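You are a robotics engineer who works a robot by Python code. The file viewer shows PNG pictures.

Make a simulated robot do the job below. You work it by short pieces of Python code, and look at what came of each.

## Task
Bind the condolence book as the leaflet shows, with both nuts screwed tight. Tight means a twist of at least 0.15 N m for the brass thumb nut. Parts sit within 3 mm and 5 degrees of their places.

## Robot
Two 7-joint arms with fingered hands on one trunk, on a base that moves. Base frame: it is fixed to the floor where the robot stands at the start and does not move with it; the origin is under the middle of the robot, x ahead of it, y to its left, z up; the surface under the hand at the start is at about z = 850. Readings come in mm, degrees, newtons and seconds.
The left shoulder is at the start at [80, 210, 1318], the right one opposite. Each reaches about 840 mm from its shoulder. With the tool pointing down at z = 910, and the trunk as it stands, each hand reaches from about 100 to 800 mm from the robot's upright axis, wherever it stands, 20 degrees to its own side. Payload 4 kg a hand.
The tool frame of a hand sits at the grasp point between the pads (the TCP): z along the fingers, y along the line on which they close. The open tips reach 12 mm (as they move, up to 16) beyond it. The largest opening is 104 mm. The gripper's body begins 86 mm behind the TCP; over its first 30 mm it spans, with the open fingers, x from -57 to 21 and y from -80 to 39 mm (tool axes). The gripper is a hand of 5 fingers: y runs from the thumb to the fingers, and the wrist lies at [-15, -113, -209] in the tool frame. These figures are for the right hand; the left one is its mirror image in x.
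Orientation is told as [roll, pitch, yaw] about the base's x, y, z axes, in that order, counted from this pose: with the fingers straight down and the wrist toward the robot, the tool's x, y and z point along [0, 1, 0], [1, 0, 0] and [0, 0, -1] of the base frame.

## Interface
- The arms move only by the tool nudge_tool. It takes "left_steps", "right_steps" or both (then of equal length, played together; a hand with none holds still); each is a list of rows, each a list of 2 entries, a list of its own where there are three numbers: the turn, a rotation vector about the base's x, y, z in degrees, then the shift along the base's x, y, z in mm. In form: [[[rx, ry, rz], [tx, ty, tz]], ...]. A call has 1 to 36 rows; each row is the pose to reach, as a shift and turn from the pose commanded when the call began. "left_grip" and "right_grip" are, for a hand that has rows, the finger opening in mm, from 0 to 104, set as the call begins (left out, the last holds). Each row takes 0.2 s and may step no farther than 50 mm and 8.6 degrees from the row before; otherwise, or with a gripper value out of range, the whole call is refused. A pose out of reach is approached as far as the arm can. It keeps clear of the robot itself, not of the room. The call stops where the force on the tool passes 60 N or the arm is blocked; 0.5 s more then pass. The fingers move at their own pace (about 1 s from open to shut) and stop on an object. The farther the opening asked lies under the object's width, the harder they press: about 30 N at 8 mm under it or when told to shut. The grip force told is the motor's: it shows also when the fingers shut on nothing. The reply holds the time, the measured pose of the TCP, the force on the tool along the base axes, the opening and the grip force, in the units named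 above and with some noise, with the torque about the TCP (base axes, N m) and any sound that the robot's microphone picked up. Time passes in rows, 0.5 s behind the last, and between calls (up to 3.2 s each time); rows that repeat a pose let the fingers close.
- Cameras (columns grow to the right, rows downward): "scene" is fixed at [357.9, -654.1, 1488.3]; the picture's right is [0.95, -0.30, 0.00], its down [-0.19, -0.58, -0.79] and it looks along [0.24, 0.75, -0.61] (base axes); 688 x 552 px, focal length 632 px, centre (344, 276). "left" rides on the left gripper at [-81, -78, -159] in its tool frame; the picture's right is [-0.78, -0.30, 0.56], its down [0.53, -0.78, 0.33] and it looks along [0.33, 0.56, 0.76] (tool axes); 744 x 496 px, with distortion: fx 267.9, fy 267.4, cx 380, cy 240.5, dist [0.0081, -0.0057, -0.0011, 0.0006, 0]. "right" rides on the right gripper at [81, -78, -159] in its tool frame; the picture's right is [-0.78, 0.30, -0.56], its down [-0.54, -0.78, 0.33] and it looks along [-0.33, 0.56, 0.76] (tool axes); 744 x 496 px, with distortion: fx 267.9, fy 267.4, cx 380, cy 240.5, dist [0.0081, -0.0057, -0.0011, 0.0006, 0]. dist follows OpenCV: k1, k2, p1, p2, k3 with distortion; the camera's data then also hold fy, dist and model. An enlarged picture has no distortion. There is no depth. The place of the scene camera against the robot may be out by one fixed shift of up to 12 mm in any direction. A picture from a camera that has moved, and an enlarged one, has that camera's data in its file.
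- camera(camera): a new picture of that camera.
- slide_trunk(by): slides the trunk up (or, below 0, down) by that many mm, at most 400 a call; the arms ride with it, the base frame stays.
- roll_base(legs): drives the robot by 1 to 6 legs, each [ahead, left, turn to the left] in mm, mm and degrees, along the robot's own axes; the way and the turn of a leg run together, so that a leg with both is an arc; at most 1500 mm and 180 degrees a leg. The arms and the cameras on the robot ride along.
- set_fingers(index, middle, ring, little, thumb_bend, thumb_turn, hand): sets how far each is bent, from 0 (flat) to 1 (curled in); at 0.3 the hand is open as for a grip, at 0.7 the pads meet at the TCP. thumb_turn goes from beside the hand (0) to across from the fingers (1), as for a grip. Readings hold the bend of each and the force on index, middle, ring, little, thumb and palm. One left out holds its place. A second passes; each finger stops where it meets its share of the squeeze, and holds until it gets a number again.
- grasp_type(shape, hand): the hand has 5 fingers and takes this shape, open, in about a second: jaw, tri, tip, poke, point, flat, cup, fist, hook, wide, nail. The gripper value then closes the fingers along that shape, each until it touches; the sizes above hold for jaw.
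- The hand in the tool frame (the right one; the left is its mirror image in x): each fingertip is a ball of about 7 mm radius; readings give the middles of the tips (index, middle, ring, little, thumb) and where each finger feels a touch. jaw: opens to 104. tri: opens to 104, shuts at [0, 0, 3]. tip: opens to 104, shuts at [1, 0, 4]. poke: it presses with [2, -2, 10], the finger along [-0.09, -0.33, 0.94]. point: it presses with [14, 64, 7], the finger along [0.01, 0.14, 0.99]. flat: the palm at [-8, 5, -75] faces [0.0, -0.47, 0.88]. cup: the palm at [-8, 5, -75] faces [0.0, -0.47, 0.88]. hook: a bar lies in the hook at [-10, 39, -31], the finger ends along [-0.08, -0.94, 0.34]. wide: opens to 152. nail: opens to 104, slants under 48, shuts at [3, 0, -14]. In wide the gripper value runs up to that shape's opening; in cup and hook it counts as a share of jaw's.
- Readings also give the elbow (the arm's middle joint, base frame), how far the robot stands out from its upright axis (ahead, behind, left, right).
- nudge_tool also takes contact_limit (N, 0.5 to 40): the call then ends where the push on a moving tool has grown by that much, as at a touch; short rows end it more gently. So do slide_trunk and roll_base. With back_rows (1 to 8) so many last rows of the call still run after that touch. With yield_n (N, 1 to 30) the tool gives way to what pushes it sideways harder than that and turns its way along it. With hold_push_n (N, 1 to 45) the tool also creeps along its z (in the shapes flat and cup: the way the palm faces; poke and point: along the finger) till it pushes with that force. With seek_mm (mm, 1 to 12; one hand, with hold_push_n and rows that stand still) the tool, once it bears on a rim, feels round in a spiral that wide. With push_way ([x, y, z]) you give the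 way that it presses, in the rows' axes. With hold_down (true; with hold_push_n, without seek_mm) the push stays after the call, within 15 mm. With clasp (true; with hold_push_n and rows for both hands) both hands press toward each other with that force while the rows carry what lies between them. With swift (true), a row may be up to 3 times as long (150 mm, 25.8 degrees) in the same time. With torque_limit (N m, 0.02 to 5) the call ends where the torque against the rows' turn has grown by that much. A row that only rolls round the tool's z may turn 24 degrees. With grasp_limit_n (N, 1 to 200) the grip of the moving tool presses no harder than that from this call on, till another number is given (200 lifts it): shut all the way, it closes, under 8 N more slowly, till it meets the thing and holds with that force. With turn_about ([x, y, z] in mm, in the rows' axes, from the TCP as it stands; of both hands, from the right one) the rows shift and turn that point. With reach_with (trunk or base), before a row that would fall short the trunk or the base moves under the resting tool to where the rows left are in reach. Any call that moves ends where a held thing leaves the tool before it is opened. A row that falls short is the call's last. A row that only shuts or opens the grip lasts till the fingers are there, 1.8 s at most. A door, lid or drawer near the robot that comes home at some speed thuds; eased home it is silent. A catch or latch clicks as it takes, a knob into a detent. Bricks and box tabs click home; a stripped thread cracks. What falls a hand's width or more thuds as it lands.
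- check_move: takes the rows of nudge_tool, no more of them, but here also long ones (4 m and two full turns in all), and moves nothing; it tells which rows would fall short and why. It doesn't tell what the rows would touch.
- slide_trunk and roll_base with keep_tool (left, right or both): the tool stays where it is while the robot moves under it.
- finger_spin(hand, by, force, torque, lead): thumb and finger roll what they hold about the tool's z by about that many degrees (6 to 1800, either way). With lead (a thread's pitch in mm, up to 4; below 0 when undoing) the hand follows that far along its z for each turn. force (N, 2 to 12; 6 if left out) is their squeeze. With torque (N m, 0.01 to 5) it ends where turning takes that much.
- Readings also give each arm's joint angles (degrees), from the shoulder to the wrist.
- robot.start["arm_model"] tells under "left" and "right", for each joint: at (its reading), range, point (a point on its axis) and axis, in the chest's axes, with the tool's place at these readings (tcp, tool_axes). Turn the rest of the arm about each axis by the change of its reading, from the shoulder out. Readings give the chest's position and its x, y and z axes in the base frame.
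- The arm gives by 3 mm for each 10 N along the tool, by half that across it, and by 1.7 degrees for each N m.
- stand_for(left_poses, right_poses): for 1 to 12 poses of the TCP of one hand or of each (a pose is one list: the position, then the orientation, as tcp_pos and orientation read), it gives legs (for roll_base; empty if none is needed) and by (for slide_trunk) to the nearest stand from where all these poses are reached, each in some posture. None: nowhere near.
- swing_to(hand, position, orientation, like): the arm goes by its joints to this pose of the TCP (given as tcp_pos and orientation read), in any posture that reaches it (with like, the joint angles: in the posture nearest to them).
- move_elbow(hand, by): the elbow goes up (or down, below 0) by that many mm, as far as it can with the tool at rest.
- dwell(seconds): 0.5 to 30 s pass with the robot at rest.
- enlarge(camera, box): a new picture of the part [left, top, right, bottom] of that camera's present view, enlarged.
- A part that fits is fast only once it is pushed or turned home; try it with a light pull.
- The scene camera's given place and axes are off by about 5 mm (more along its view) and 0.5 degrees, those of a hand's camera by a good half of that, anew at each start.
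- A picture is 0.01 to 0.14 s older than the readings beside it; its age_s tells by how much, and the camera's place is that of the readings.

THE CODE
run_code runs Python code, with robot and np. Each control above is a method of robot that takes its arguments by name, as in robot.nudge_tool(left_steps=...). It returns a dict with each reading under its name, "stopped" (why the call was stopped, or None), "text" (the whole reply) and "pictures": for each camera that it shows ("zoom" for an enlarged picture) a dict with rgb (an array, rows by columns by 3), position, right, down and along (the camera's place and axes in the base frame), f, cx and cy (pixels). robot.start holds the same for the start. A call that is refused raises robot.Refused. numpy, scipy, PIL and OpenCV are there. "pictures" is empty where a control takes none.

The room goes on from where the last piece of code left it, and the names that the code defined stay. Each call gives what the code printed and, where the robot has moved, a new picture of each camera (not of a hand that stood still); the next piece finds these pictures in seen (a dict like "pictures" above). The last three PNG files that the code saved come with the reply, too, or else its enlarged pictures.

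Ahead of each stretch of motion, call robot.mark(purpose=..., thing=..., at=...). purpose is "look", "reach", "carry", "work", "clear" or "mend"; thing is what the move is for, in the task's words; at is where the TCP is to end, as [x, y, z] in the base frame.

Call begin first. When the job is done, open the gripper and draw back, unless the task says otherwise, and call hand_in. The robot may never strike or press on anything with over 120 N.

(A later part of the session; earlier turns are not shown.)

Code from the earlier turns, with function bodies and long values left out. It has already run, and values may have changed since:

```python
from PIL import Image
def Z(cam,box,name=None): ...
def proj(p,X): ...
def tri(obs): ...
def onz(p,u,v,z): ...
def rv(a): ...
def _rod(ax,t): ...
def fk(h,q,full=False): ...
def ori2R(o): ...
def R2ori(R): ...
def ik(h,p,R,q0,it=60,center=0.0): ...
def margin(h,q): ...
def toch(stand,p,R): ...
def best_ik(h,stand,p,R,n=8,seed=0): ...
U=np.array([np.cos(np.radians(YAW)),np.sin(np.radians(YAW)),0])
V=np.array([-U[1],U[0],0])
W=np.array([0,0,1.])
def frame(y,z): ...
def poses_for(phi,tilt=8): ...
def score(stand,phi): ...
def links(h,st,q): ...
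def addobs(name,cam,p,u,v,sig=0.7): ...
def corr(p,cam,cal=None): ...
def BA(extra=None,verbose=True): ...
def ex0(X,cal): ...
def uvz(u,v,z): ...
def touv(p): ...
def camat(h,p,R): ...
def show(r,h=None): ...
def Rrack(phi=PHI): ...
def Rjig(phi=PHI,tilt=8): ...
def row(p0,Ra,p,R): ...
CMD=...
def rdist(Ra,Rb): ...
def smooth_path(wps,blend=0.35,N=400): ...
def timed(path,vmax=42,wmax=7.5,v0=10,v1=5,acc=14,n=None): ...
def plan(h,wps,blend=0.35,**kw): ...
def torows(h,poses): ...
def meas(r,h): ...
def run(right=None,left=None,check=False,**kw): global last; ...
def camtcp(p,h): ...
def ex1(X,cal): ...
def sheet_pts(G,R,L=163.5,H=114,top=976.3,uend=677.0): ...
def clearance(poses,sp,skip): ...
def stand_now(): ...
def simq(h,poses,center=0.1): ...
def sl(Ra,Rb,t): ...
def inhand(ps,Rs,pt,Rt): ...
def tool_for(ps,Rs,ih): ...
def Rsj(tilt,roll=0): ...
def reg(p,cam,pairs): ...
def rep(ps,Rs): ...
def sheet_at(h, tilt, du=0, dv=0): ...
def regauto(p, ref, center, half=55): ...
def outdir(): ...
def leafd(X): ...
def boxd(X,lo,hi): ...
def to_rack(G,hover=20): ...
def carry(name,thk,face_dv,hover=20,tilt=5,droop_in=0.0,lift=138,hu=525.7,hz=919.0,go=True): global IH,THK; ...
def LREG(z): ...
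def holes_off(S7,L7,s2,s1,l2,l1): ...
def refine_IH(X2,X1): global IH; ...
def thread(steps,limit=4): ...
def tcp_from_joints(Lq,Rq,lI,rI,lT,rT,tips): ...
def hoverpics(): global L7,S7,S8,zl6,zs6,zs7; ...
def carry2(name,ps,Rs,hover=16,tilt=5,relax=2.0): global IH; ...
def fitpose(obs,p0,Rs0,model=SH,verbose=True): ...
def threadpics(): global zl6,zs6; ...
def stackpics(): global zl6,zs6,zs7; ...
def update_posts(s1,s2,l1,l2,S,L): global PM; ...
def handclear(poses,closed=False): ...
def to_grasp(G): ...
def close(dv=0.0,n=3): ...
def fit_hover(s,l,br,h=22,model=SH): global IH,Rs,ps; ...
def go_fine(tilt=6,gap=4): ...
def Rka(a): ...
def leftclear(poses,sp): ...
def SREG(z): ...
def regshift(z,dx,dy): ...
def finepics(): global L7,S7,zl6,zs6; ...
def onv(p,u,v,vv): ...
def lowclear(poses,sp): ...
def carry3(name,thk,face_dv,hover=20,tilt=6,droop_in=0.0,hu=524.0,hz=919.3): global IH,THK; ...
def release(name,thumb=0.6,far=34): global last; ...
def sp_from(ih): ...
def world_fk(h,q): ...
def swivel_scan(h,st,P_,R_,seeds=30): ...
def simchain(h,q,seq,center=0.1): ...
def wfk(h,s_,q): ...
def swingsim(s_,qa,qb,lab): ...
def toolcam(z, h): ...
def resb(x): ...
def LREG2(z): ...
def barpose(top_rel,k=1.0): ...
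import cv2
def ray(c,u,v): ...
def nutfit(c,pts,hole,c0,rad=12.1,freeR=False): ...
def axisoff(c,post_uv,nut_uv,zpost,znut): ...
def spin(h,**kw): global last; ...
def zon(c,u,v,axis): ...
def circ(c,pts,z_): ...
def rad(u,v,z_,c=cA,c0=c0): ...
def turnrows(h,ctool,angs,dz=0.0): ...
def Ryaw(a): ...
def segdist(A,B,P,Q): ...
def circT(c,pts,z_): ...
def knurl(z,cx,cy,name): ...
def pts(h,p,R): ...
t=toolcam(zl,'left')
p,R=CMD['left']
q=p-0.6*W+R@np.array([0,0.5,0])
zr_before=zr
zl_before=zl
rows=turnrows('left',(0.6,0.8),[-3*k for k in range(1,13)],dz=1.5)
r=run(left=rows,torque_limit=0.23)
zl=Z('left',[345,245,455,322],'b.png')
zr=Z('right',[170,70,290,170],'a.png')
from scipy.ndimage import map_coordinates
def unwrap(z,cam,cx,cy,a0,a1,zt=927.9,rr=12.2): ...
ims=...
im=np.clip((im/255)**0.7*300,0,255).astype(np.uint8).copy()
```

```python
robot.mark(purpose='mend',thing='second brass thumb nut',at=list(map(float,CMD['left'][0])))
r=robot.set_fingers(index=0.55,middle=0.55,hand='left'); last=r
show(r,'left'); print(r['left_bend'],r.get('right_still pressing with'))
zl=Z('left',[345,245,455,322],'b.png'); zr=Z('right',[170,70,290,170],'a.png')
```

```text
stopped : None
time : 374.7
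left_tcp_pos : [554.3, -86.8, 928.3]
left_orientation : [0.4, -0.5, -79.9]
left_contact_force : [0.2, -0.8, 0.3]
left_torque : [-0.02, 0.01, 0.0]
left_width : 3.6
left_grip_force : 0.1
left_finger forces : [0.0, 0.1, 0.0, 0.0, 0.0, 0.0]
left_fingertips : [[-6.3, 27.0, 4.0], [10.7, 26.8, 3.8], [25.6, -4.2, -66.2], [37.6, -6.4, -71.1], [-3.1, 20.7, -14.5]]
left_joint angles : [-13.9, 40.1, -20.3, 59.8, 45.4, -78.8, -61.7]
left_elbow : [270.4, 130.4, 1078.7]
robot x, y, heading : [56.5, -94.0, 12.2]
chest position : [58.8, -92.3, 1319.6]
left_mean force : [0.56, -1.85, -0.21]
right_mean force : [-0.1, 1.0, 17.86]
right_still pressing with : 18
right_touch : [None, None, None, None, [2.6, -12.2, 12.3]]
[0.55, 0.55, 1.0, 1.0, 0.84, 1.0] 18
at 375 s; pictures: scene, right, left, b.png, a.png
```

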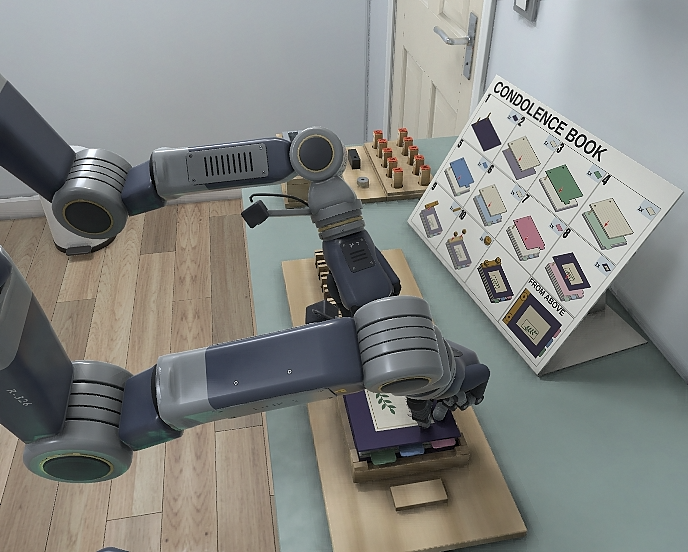

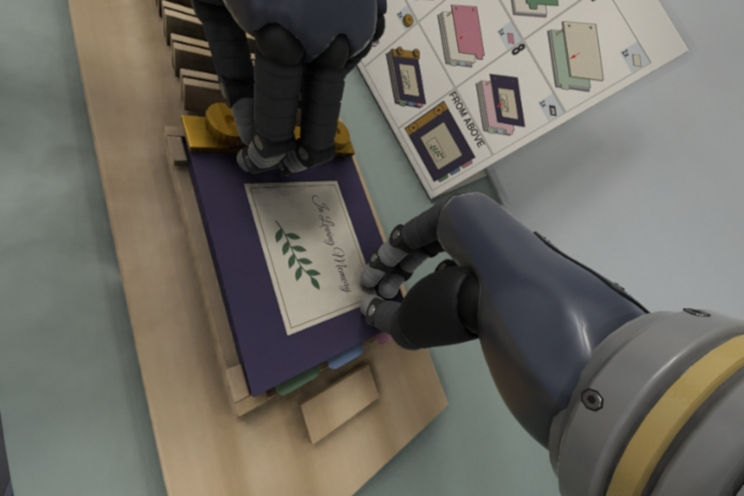

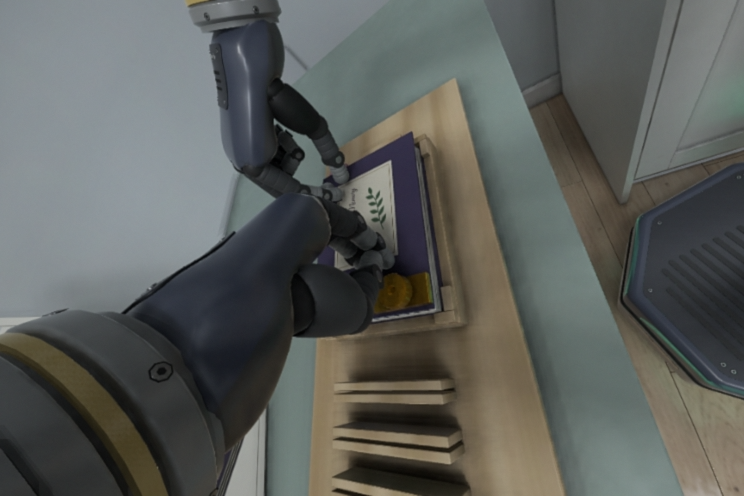

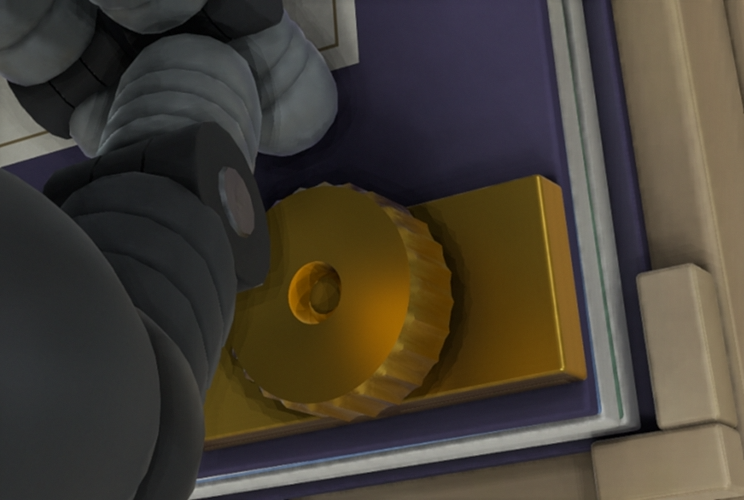

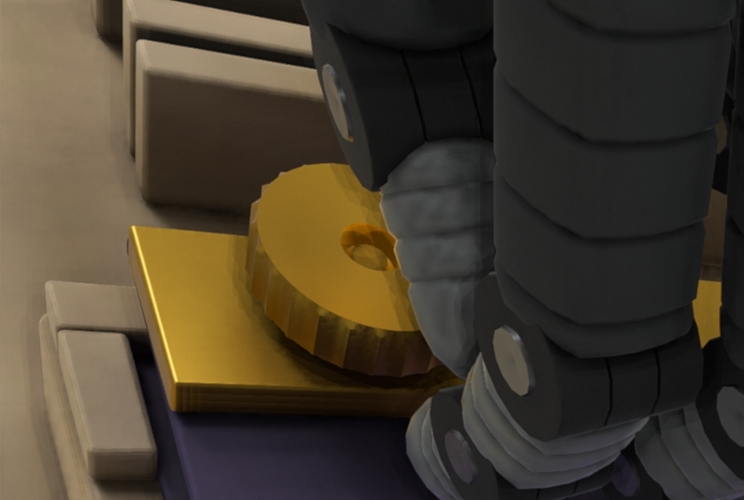

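```python
t=toolcam(zl,'left'); nt=onz(t,315,292,0); print('nut in tool',nt)
p,R=meas(r,'left'); CMD['left']=(p,R)
q=p+R@np.array([nt[0]-1.2,nt[1]-0.0,0]); 
r=run(left=[(p+7*W,R),(p+(q-p)*0.5+15*W,R),(q+18*W,R)])
r=run(left=[(q+d*W,R) for d in (18,18,17,12,5,0.6,0.6)],left_grip=38)
show(r,'left'); print(r['left_bend'],r.get('right_still pressing with'))
zl=Z('left',[345,245,455,322],'b.png'); zr=Z('right',[170,70,290,170],'a.png')
```

```text
nut in tool [-1.85 -0.71  0.  ]
left uvz [559.7 -10.6 948.2] err [1.9 1.4 1.9] [0. 0. 0.] F [-0.1, 0.1, 0.6] T [0.0, -0.03, -0.03] w 3.6 g 0.0 [0.0, 0.0, 0.0, 0.0, 0.0, 0.0]
   q [-13.6, 40.4, -20.2, 62.9, 45.2, -81.4, -59.5] elbow [273.2, 128.2, 1081.1]
stopped None t 375.7 {'right_still pressing with': 18, 'right_touch': [None, None, None, None, [2.7, -13.1, 12.3]], "left joints allow a turn about the tool's z of": [60.0, -180.0]}
left uvz [559.8 -12.3 929.5] err [ 2.  -0.3  0.6] [0. 0. 0.] F [-0.3, -0.3, -0.3] T [-0.01, -0.02, -0.01] w 37.4 g 0.0 [0.1, 0.0, 0.1, 0.0, 0.1, 0.1]
   q [-13.8, 39.6, -20.2, 60.5, 45.3, -79.0, -61.4] elbow [267.1, 132.2, 1075.3]
stopped None t 378.1 {'right_still pressing with': 18, 'right_touch': [None, None, None, None, [4.1, -12.7, 12.0]], "left joints allow a turn about the tool's z of": [50.0, -180.0]}
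stopped : None
time : 378.1
left_tcp_pos : [553.1, -87.2, 929.5]
left_orientation : [0.4, -0.5, -79.9]
left_contact_force : [-0.3, -0.3, -0.3]
left_torque : [-0.01, -0.02, -0.01]
left_width : 37.4
left_grip_force : 0.0
left_finger forces : [0.1, 0.0, 0.1, 0.0, 0.1, 0.1]
left_fingertips : [[-7.6, 26.2, 4.3], [8.4, 25.4, 4.0], [24.3, -7.4, -56.2], [36.6, -8.0, -62.5], [-0.1, -27.1, 3.7]]
left_joint angles : [-13.8, 39.6, -20.2, 60.5, 45.3, -79.0, -61.4]
left_elbow : [267.1, 132.2, 1075.3]
robot x, y, heading : [56.5, -94.0, 12.2]
chest position : [58.7, -92.4, 1319.6]
right_still pressing with : 18
right_touch : [None, None, None, None, [4.1, -12.7, 12.0]]
left joints allow a turn about the tool's z of : [50.0, -180.0]
[0.56, 0.56, 0.95, 0.96, 0.57, 1.0] 18
at 378 s; pictures: scene, left, b.png, a.png
```

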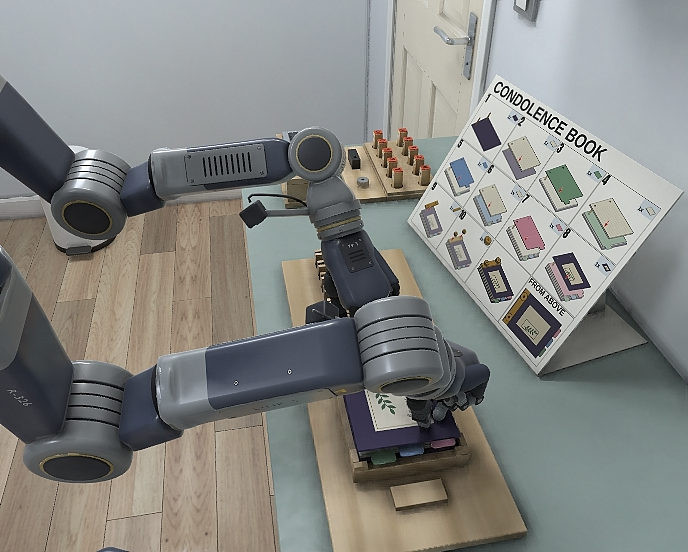

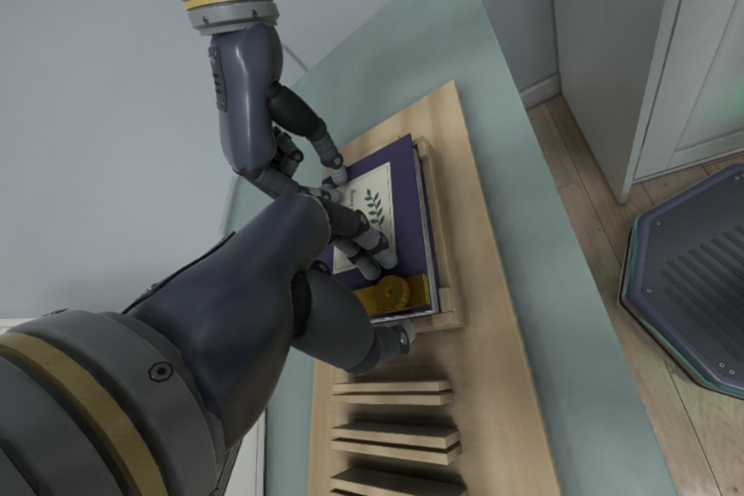

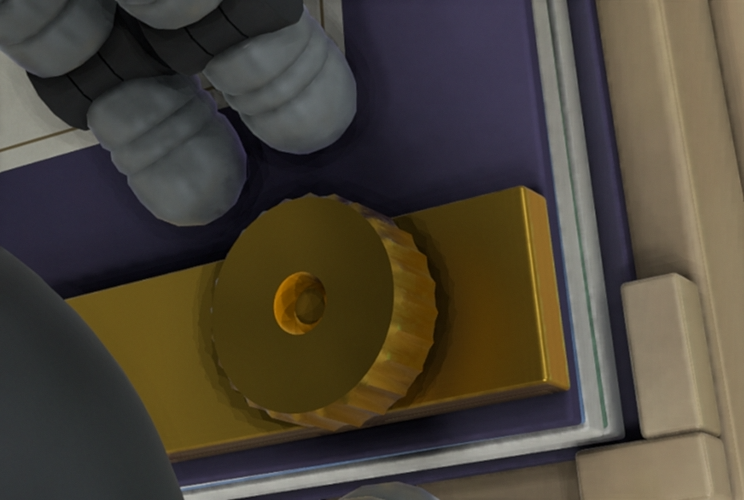

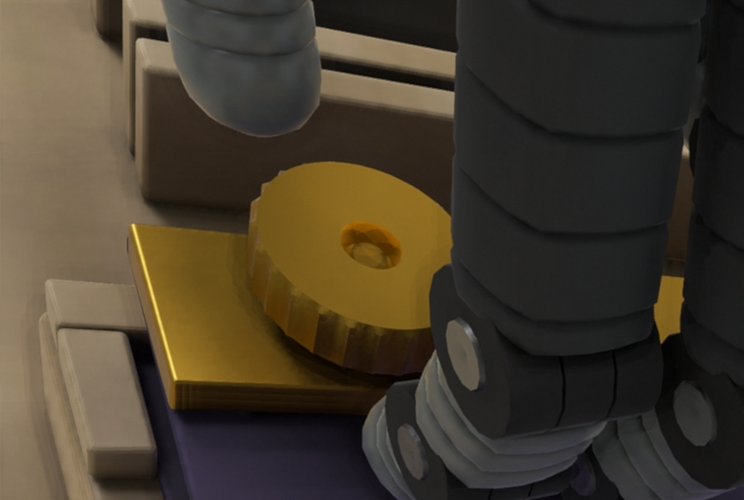

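```python
p,R=CMD['left']
q=p+R@np.array([-1.8,-0.8,0])
robot.mark(purpose='work',thing='second brass thumb nut',at=list(map(float,q)))
r=run(left=[(q,R)]*7,left_grip=0,grasp_limit_n=24)
print(r['left_fingertips'])
T0=r['left_torque'][2]
for k,angs in enumerate([(-4,-8,-12),(-4,-8),(-4,-8)]):
    r=run(left=turnrows('left',(0.8,0.3),angs),torque_limit=0.3 if k==0 else 0.15)
    Rl=ori2R(r['left_orientation']); F=np.array(r['left_contact_force'])
    print('TWIST',r['left_torque'][2],'F tool',(Rl.T@F).round(1),r['left_fingertips'])
    if r['left_torque'][2]>=0.2 or r['stopped'] or np.linalg.norm(F[:2])>5 or r['left_fingertips'][4][0]>2: break
rT=r
p,R=CMD['left']
r=run(left=[(p,R)],left_grip=38)
show(r,'left')
zl2=Z('left',[345,245,455,322],'b.png'); zr2=Z('right',[170,70,290,170],'a.png')
```

```text
left uvz [557.4 -12.6 929.5] err [ 1.6 -0.8  0.6] [-0.1  -0.02 -0.1 ] F [-1.1, -1.3, -0.6] T [-0.02, 0.03, -0.05] w 17.6 g 18.9 [8.6, 9.5, 0.0, 0.0, 16.2, 0.1]
   q [-13.6, 39.1, -20.3, 61.3, 45.2, -79.3, -61.3] elbow [269.4, 130.2, 1075.6]
stopped None t 380.0 {'left_mean force': [-0.09, -0.96, 0.18], 'left_touch': [[-5.6, 12.1, 4.4], [6.6, 13.7, 4.4], None, None, [0.0, -9.6, 2.4]], 'right_mean force': [-0.13, 1.04, 18.87], 'right_still pressing with': 18, 'right_touch': [None, None, None, None, [3.8, -12.0, 11.7]], "left joints allow a turn about the tool's z of": [50.0, -180.0]}
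[[-7.6, 15.8, 4.3], [9.1, 16.6, 3.9], [23.8, -7.4, -61.7], [35.4, -7.0, -67.1], [0.1, -14.8, 2.4]]
left uvz [560.3 -11.8 928.8] err [ 4.5 -0.2 -0.1] [-0.2   0.01  0.1 ] F [2.7, -2.4, 0.6] T [-0.02, -0.03, 0.16] w 16.0 g 24.2 [11.2, 15.5, 0.0, 0.0, 22.6, 0.0]
   q [-14.2, 44.4, -20.8, 52.9, 50.4, -83.7, -73.7] elbow [288.2, 127.7, 1093.4]
stopped None t 381.1 {'left_touch': [[-7.7, 12.1, 4.3], [5.2, 12.2, 3.6], None, None, [-3.3, -10.2, 2.9]], 'right_still pressing with': 18, 'right_touch': [None, None, None, None, [3.9, -13.1, 11.2]], "left joints allow a turn about the tool's z of": [40.0, -190.0]}
TWIST 0.16 F tool [ 2.8  2.3 -0.6] [[-10.7, 15.8, 4.0], [8.5, 15.9, 3.7], [24.9, -5.3, -65.3], [36.9, -5.2, -70.1], [-3.0, -14.8, 2.8]]
left uvz [560.4 -11.7 928.7] err [ 4.5 -0.2 -0.2] [ 0.1  -0.02  0.4 ] F [3.1, -1.3, -0.2] T [-0.01, -0.01, 0.22] w 15.5 g 24.2 [10.2, 21.8, 0.0, 0.1, 23.6, 0.0]
   q [-15.1, 48.0, -21.4, 47.1, 52.7, -86.5, -81.5] elbow [301.7, 126.3, 1106.2]
stopped None t 381.9 {'left_touch': [[-6.9, 12.5, 4.8], [5.6, 12.7, 4.4], None, None, [-3.2, -9.8, 2.1]], 'right_still pressing with': 18, 'right_touch': [None, None, None, None, [3.3, -12.8, 11.8]], "left joints allow a turn about the tool's z of": [30.0, -200.0]}
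TWIST 0.22 F tool [3.3 0.8 0.2] [[-10.7, 15.8, 4.0], [8.5, 14.8, 3.9], [24.9, -5.3, -65.3], [36.9, -5.2, -70.1], [-5.4, -14.4, 1.8]]
left uvz [560.1 -11.5 928.4] err [ 4.2  0.  -0.5] [ 0.1  -0.02  0.4 ] F [0.0, 0.6, -0.1] T [0.0, 0.0, 0.02] w 39.0 g 0.1 [0.0, 0.0, 0.0, 0.0, 0.1, 0.1]
   q [-15.2, 48.0, -21.4, 46.9, 52.7, -86.5, -81.6] elbow [301.7, 126.3, 1106.2]
stopped None t 383.9 {'left_mean force': [-0.46, -0.5, 0.03], 'right_mean force': [0.14, 1.62, 18.34], 'right_still pressing with': 18, 'right_touch': [[5.0, 9.5, 12.9], None, None, None, [4.2, -13.6, 12.8]], "left joints allow a turn about the tool's z of": [30.0, -200.0]}
stopped : None
time : 383.9
left_tcp_pos : [553.5, -86.4, 928.4]
left_orientation : [0.4, -0.4, -99.5]
left_contact_force : [0.0, 0.6, -0.1]
left_torque : [0.0, 0.0, 0.02]
left_width : 39.0
left_grip_force : 0.1
left_finger forces : [0.0, 0.0, 0.0, 0.0, 0.1, 0.1]
left_fingertips : [[-8.3, 26.1, 4.7], [9.6, 26.2, 3.7], [24.9, -7.3, -58.0], [35.9, -8.2, -61.8], [0.2, -26.9, 2.8]]
left_joint angles : [-15.2, 48.0, -21.4, 46.9, 52.7, -86.5, -81.6]
left_elbow : [301.7, 126.3, 1106.2]
robot x, y, heading : [56.6, -94.0, 12.2]
chest position : [60.3, -92.9, 1319.1]
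left_mean force : [-0.46, -0.5, 0.03]
right_mean force : [0.14, 1.62, 18.34]
right_still pressing with : 18
right_touch : [[5.0, 9.5, 12.9], None, None, None, [4.2, -13.6, 12.8]]
left joints allow a turn about the tool's z of : [30.0, -200.0]
at 384 s; pictures: scene, left, b.png, a.png
```

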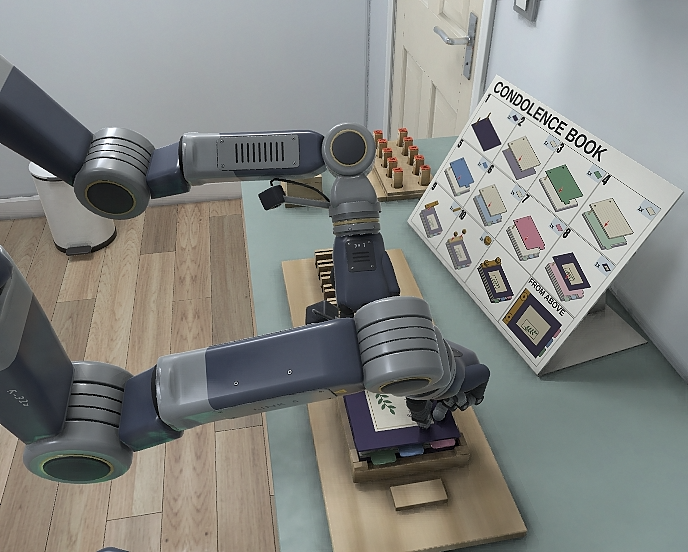

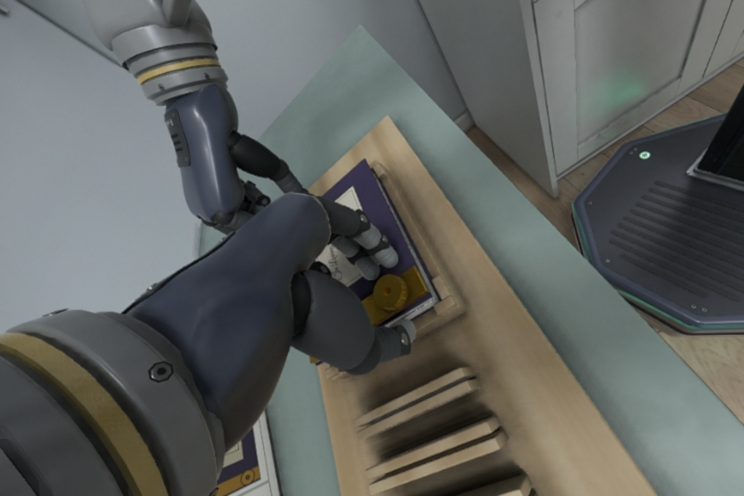

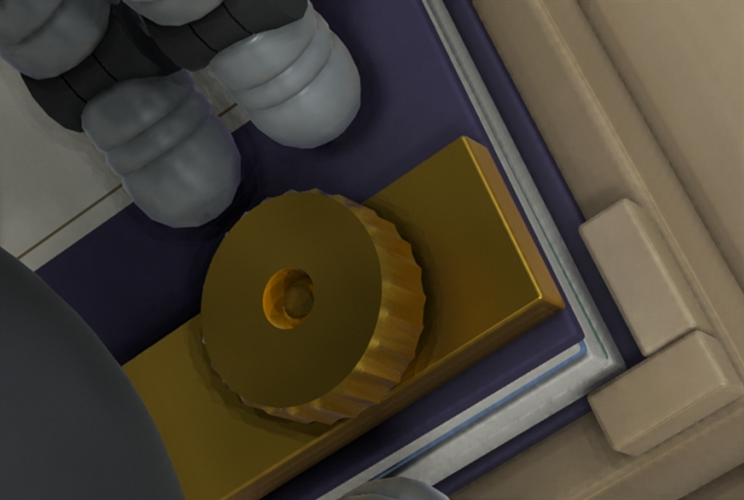

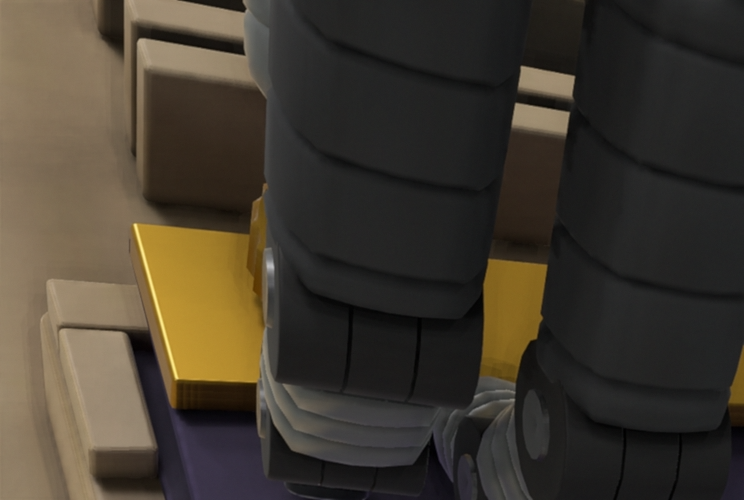

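```python
CMD['right']=meas(r,'right')
pr,Rr=CMD['right']; pl,Rl=CMD['left']
endL=(uvz(450,150,1040),Ryaw(-15)); endR=(uvz(495,-255,1010),Ryaw(22))
rl=plan('left',[(pl+35*W,Rl),(pl+65*W+25*V-15*U,sl(Rl,endL[1],0.15)),endL],v0=8)
rr=plan('right',[(pr+35*W,Rr),(pr+60*W-20*V-15*U,sl(Rr,endR[1],0.15)),endR],v0=8)
n=max(len(rl),len(rr)); rl+=[rl[-1]]*(n-len(rl)); rr+=[rr[-1]]*(n-len(rr))
res=run(left=rl,right=rr,check=True)
print([round(np.linalg.norm(pts('left',*a)[:,None]-pts('right',*b)[None],axis=2).min()) for a,b in zip(rl,rr)]) if callable(pts) else print('pts shadowed')
for a,b in zip(rl,rr): print(touv(a[0]).round(0),R2ori(a[1]).round(0),touv(b[0]).round(0))
ims=[unwrap(zl,'left',300,303,-260,-90),unwrap(zl2,'left',288,298,-260,-90)]
im=np.vstack(ims); im=np.clip((im/255)**0.7*300,0,255).astype(np.uint8).copy(); Image.fromarray(im).save('c.png')
```

```text
14 rows every row is in reach
left fingertips at the last pose, as now bent (base frame): [[488.0, 70.0, 1037.0], [495.0, 86.0, 1037.0], [471.0, 114.0, 1099.0], [475.0, 124.0, 1103.0], [443.0, 99.0, 1038.0]]
right fingertips at the last pose, as now bent (base frame): [[461.0, -309.0, 997.0], [465.0, -327.0, 997.0], [455.0, -346.0, 1057.0], [457.0, -358.0, 1063.0], [445.0, -323.0, 999.0]]
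[75, 81, 108, 147, 181, 215, 245, 269, 288, 298, 300, 302, 304, 305]
[556. -12. 943.] [   0.   -0. -100.] [ 626. -145.  935.]
[553.  -7. 968.] [  0.  -0. -98.] [ 623. -148.  959.]
[545.   7. 986.] [  0.  -0. -91.] [ 605. -168.  982.]
[535.  22. 997.] [  0.  -0. -84.] [ 576. -192.  990.]
[ 526.   36. 1002.] [  0.  -0. -77.] [ 546. -215.  998.]
[ 516.   51. 1007.] [  0.  -0. -70.] [ 520. -235. 1004.]
[ 506.   66. 1012.] [  0.  -0. -63.] [ 503. -249. 1008.]
[ 496.   80. 1016.] [  0.  -0. -56.] [ 495. -255. 1010.]
[ 487.   95. 1021.] [  0.  -0. -49.] [ 495. -255. 1010.]
[ 477.  110. 1026.] [  0.  -0. -42.] [ 495. -255. 1010.]
[ 467.  124. 1031.] [  0.  -0. -35.] [ 495. -255. 1010.]
[ 458.  137. 1036.] [  0.  -0. -29.] [ 495. -255. 1010.]
[ 453.  146. 1039.] [  0.  -0. -25.] [ 495. -255. 1010.]
[ 450.  150. 1040.] [  0.   0. -23.] [ 495. -255. 1010.]
at 384 s; pictures: scene, c.png
```

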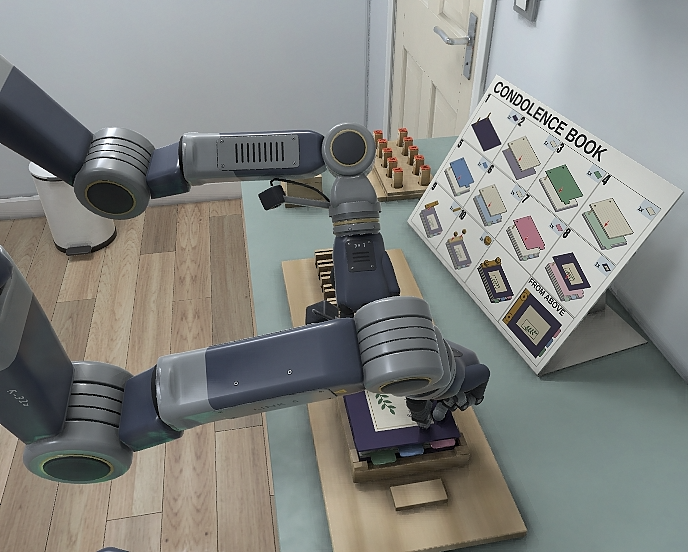

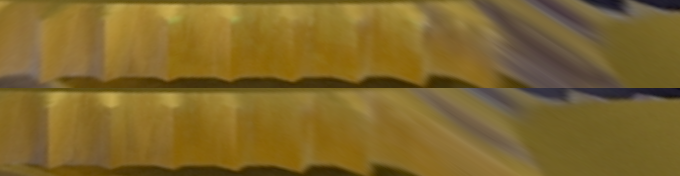

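```python
robot.mark(purpose='clear',thing='condolence book',at=list(map(float,endL[0])))
r=run(left=rl[:2],right=rr[:2])
r=run(left=rl[2:],right=rr[2:],left_grip=80,right_grip=80)
zs=Z('scene',[315,310,485,490],'a.png'); zs3=Z('scene',[390,305,440,355],'b.png')
```

```text
right uvz [ 619.8 -151.1  950.2] err [-3.  -2.6 -9.1] [-0.09  0.78  0.07] F [-0.1, -0.3, 0.0] T [-0.02, -0.01, -0.04] w 5.5 g 0.0 [0.0, 0.0, 0.1, 0.1, 0.0, 0.0]
   q [-20.4, 21.4, 47.4, 97.1, 13.1, -88.3, -50.3] elbow [251.1, -220.3, 1035.3]
left uvz [555.5  -8.2 968.3] err [ 2.  -0.8  0.6] [-0.09  0.1  -0.28] F [-0.3, 0.2, -0.3] T [-0.01, 0.02, 0.01] w 39.2 g 0.1 [0.1, 0.0, 0.0, 0.1, 0.1, 0.1]
   q [-13.7, 48.0, -20.9, 55.0, 52.3, -91.6, -75.4] elbow [305.8, 128.3, 1104.6]
stopped None t 385.4 {"left joints allow a turn about the tool's z of": [50.0, -210.0], "right joints allow a turn about the tool's z of": [220.0, -60.0]}
right uvz [ 493.1 -256.  1000.7] err [-1.9 -1.  -9.3] [-0.03  0.92  0.2 ] F [-0.8, 0.7, 0.1] T [0.0, -0.01, 0.0] w 79.5 g 0.0 [0.0, 0.1, 0.1, 0.0, 0.0, 0.1]
   q [-19.8, -8.7, 54.1, 130.2, 26.8, -92.7, -25.3] elbow [123.9, -300.7, 1026.4]
left uvz [ 452.9  149.9 1040.5] err [ 2.9 -0.1  0.5] [-0.15  0.17 -0.4 ] F [-0.3, 0.3, 0.7] T [-0.01, 0.01, 0.05] w 78.0 g 0.0 [0.0, 0.0, 0.0, 0.1, 0.0, 0.1]
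   q [2.2, 18.5, -12.1, 115.9, 18.7, -98.8, -15.8] elbow [163.5, 152.3, 1030.0]
stopped None t 388.9 {"left joints allow a turn about the tool's z of": [200.0, -70.0], "right joints allow a turn about the tool's z of": [250.0, -30.0]}
at 389 s; pictures: scene, right, left, a.png, b.png
```

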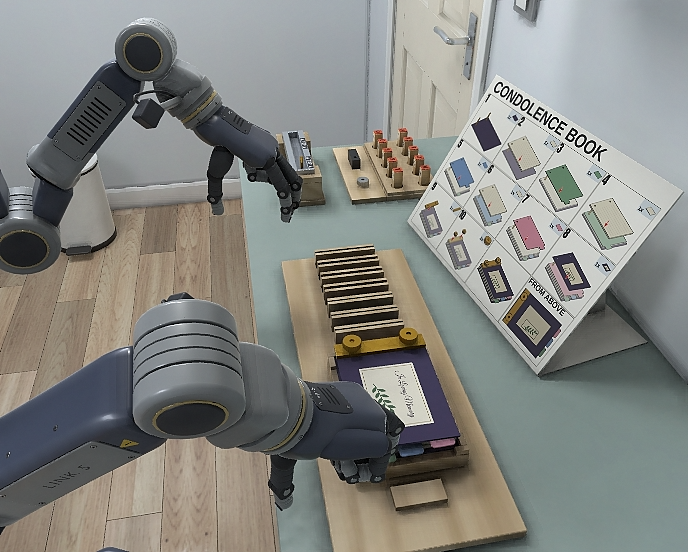

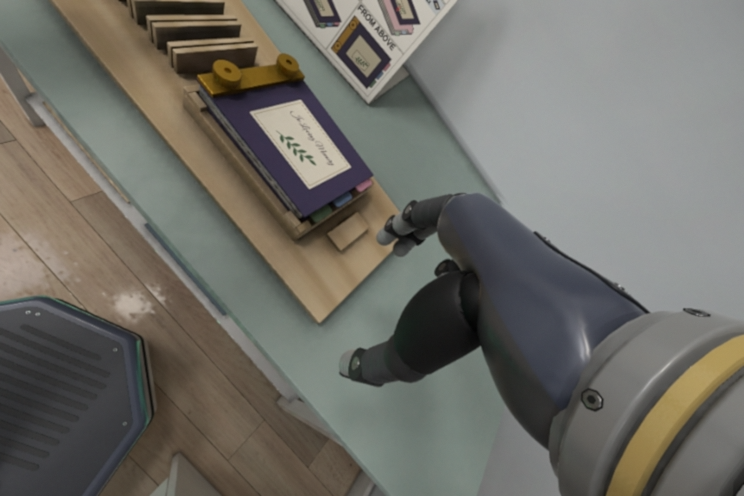

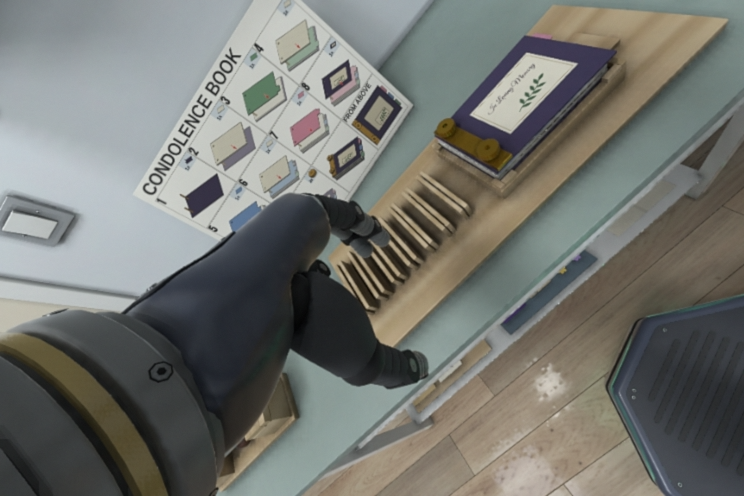

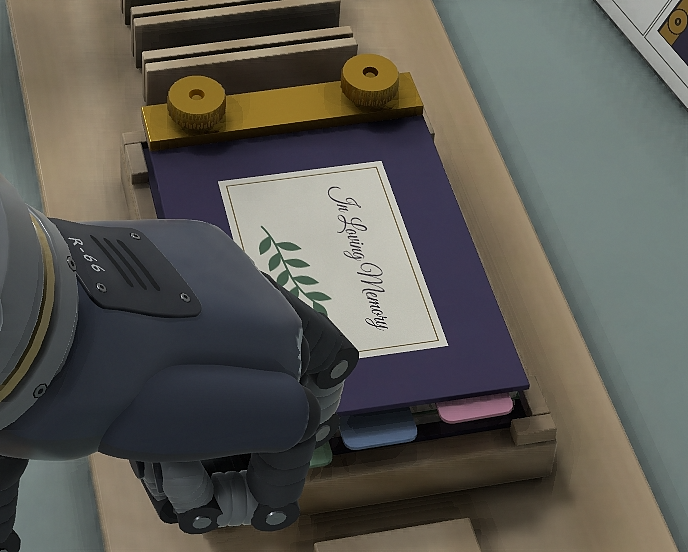

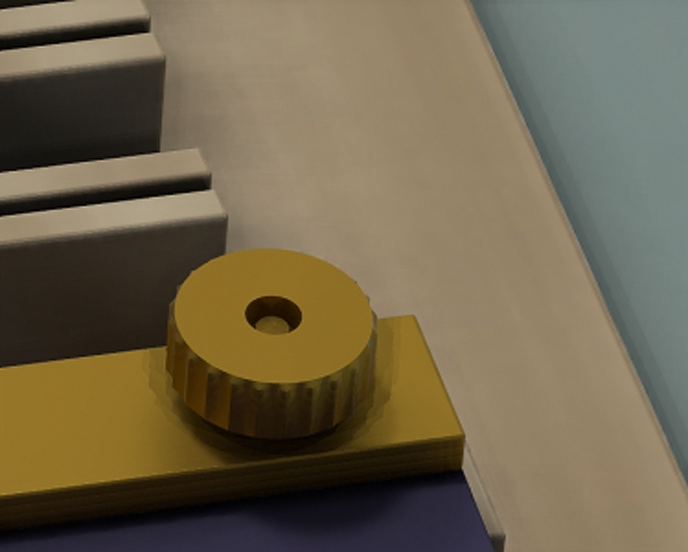

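```python
zl=Z('left',[420,100,530,195],'a.png'); zr=Z('right',[170,40,400,250],'b.png'); zl3=Z('left',[490,15,640,130],'c.png')
```

```text
at 389 s; pictures: a.png, b.png, c.png
```

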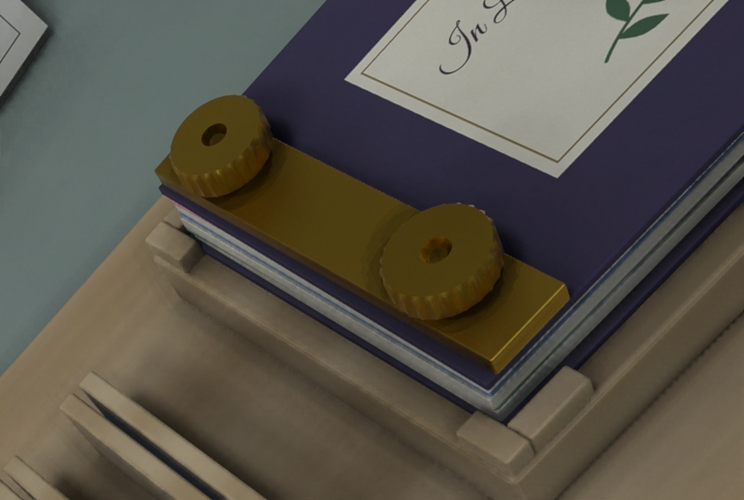

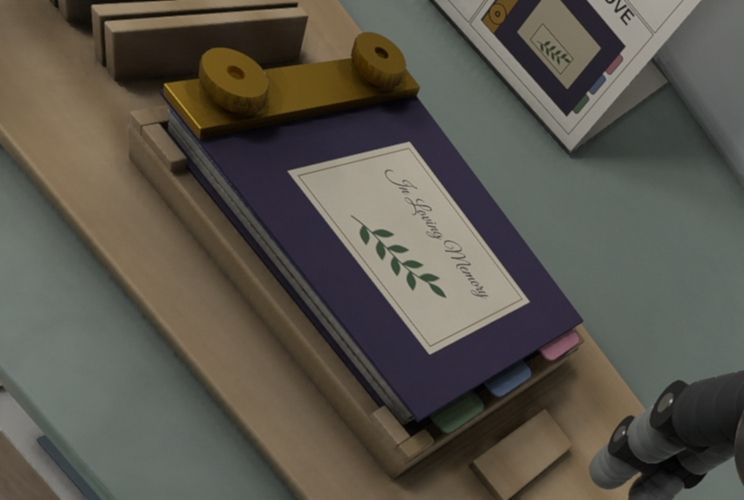

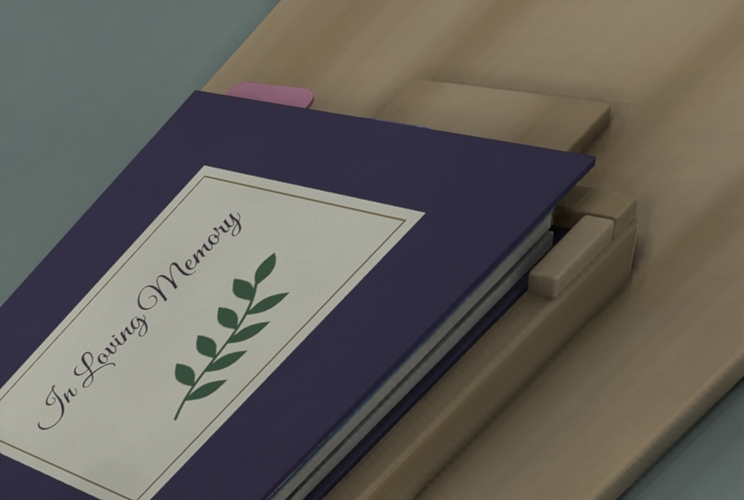

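```python
cl=corr(zl,'left'); cr=corr(zr,'right'); cl3=corr(zl3,'left'); cs=corr(zs,'scene')
n1=onz(cs,196,94,927.9); n2=onz(cs,370,72,927.9)
e1=(n2-n1); e1/=np.linalg.norm(e1); e2=np.cross(W,e1); M=(n1+n2)/2
def loc(X): return np.array([(X-M)@e1,(X-M)@e2]).round(1)
print('nuts',touv(n1),touv(n2),'line angle',np.degrees(np.arctan2(e1@V,e1@U)))
print('bar corners',[loc(onz(cs,u,v,914.3)) for u,v in [(142,107),(150,143),(410,72),(423,106)]])
print('cover far corner',loc(onz(cs,529,385,909.3)),'label',[loc(onz(cs,u,v,909.4)) for u,v in [(218,181),(381,161),(448,346)]])
a=onz(cr,235,72,927.9); b=onz(cr,381,53,927.9); f1=(b-a)/np.linalg.norm(b-a); f2=np.cross(W,f1); m=(a+b)/2
print('R cam cover corners',[np.array([(X-m)@f1,(X-m)@f2]).round(1) for X in (onz(cr,416,419,909.3),onz(cr,583,320,909.3))])
```

```text
nuts [558.67 -14.13 927.9 ] [635.32 -13.67 927.9 ] line angle 0.3474926462028522
bar corners [array([-60. ,  10.3]), array([-60.4, -11.9]), array([60.5, 10.9]), array([ 60., -11.])]
cover far corner [  58.2 -158.8] label [array([-35.5, -34.3]), array([ 34.8, -35.3]), array([  33.7, -135.6])]
R cam cover corners [array([ -62.3, -157. ]), array([  60. , -158.6])]
at 389 s; pictures: none, as the robot has not moved
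```

Request:
hand_in()

```text
Handed in.
```

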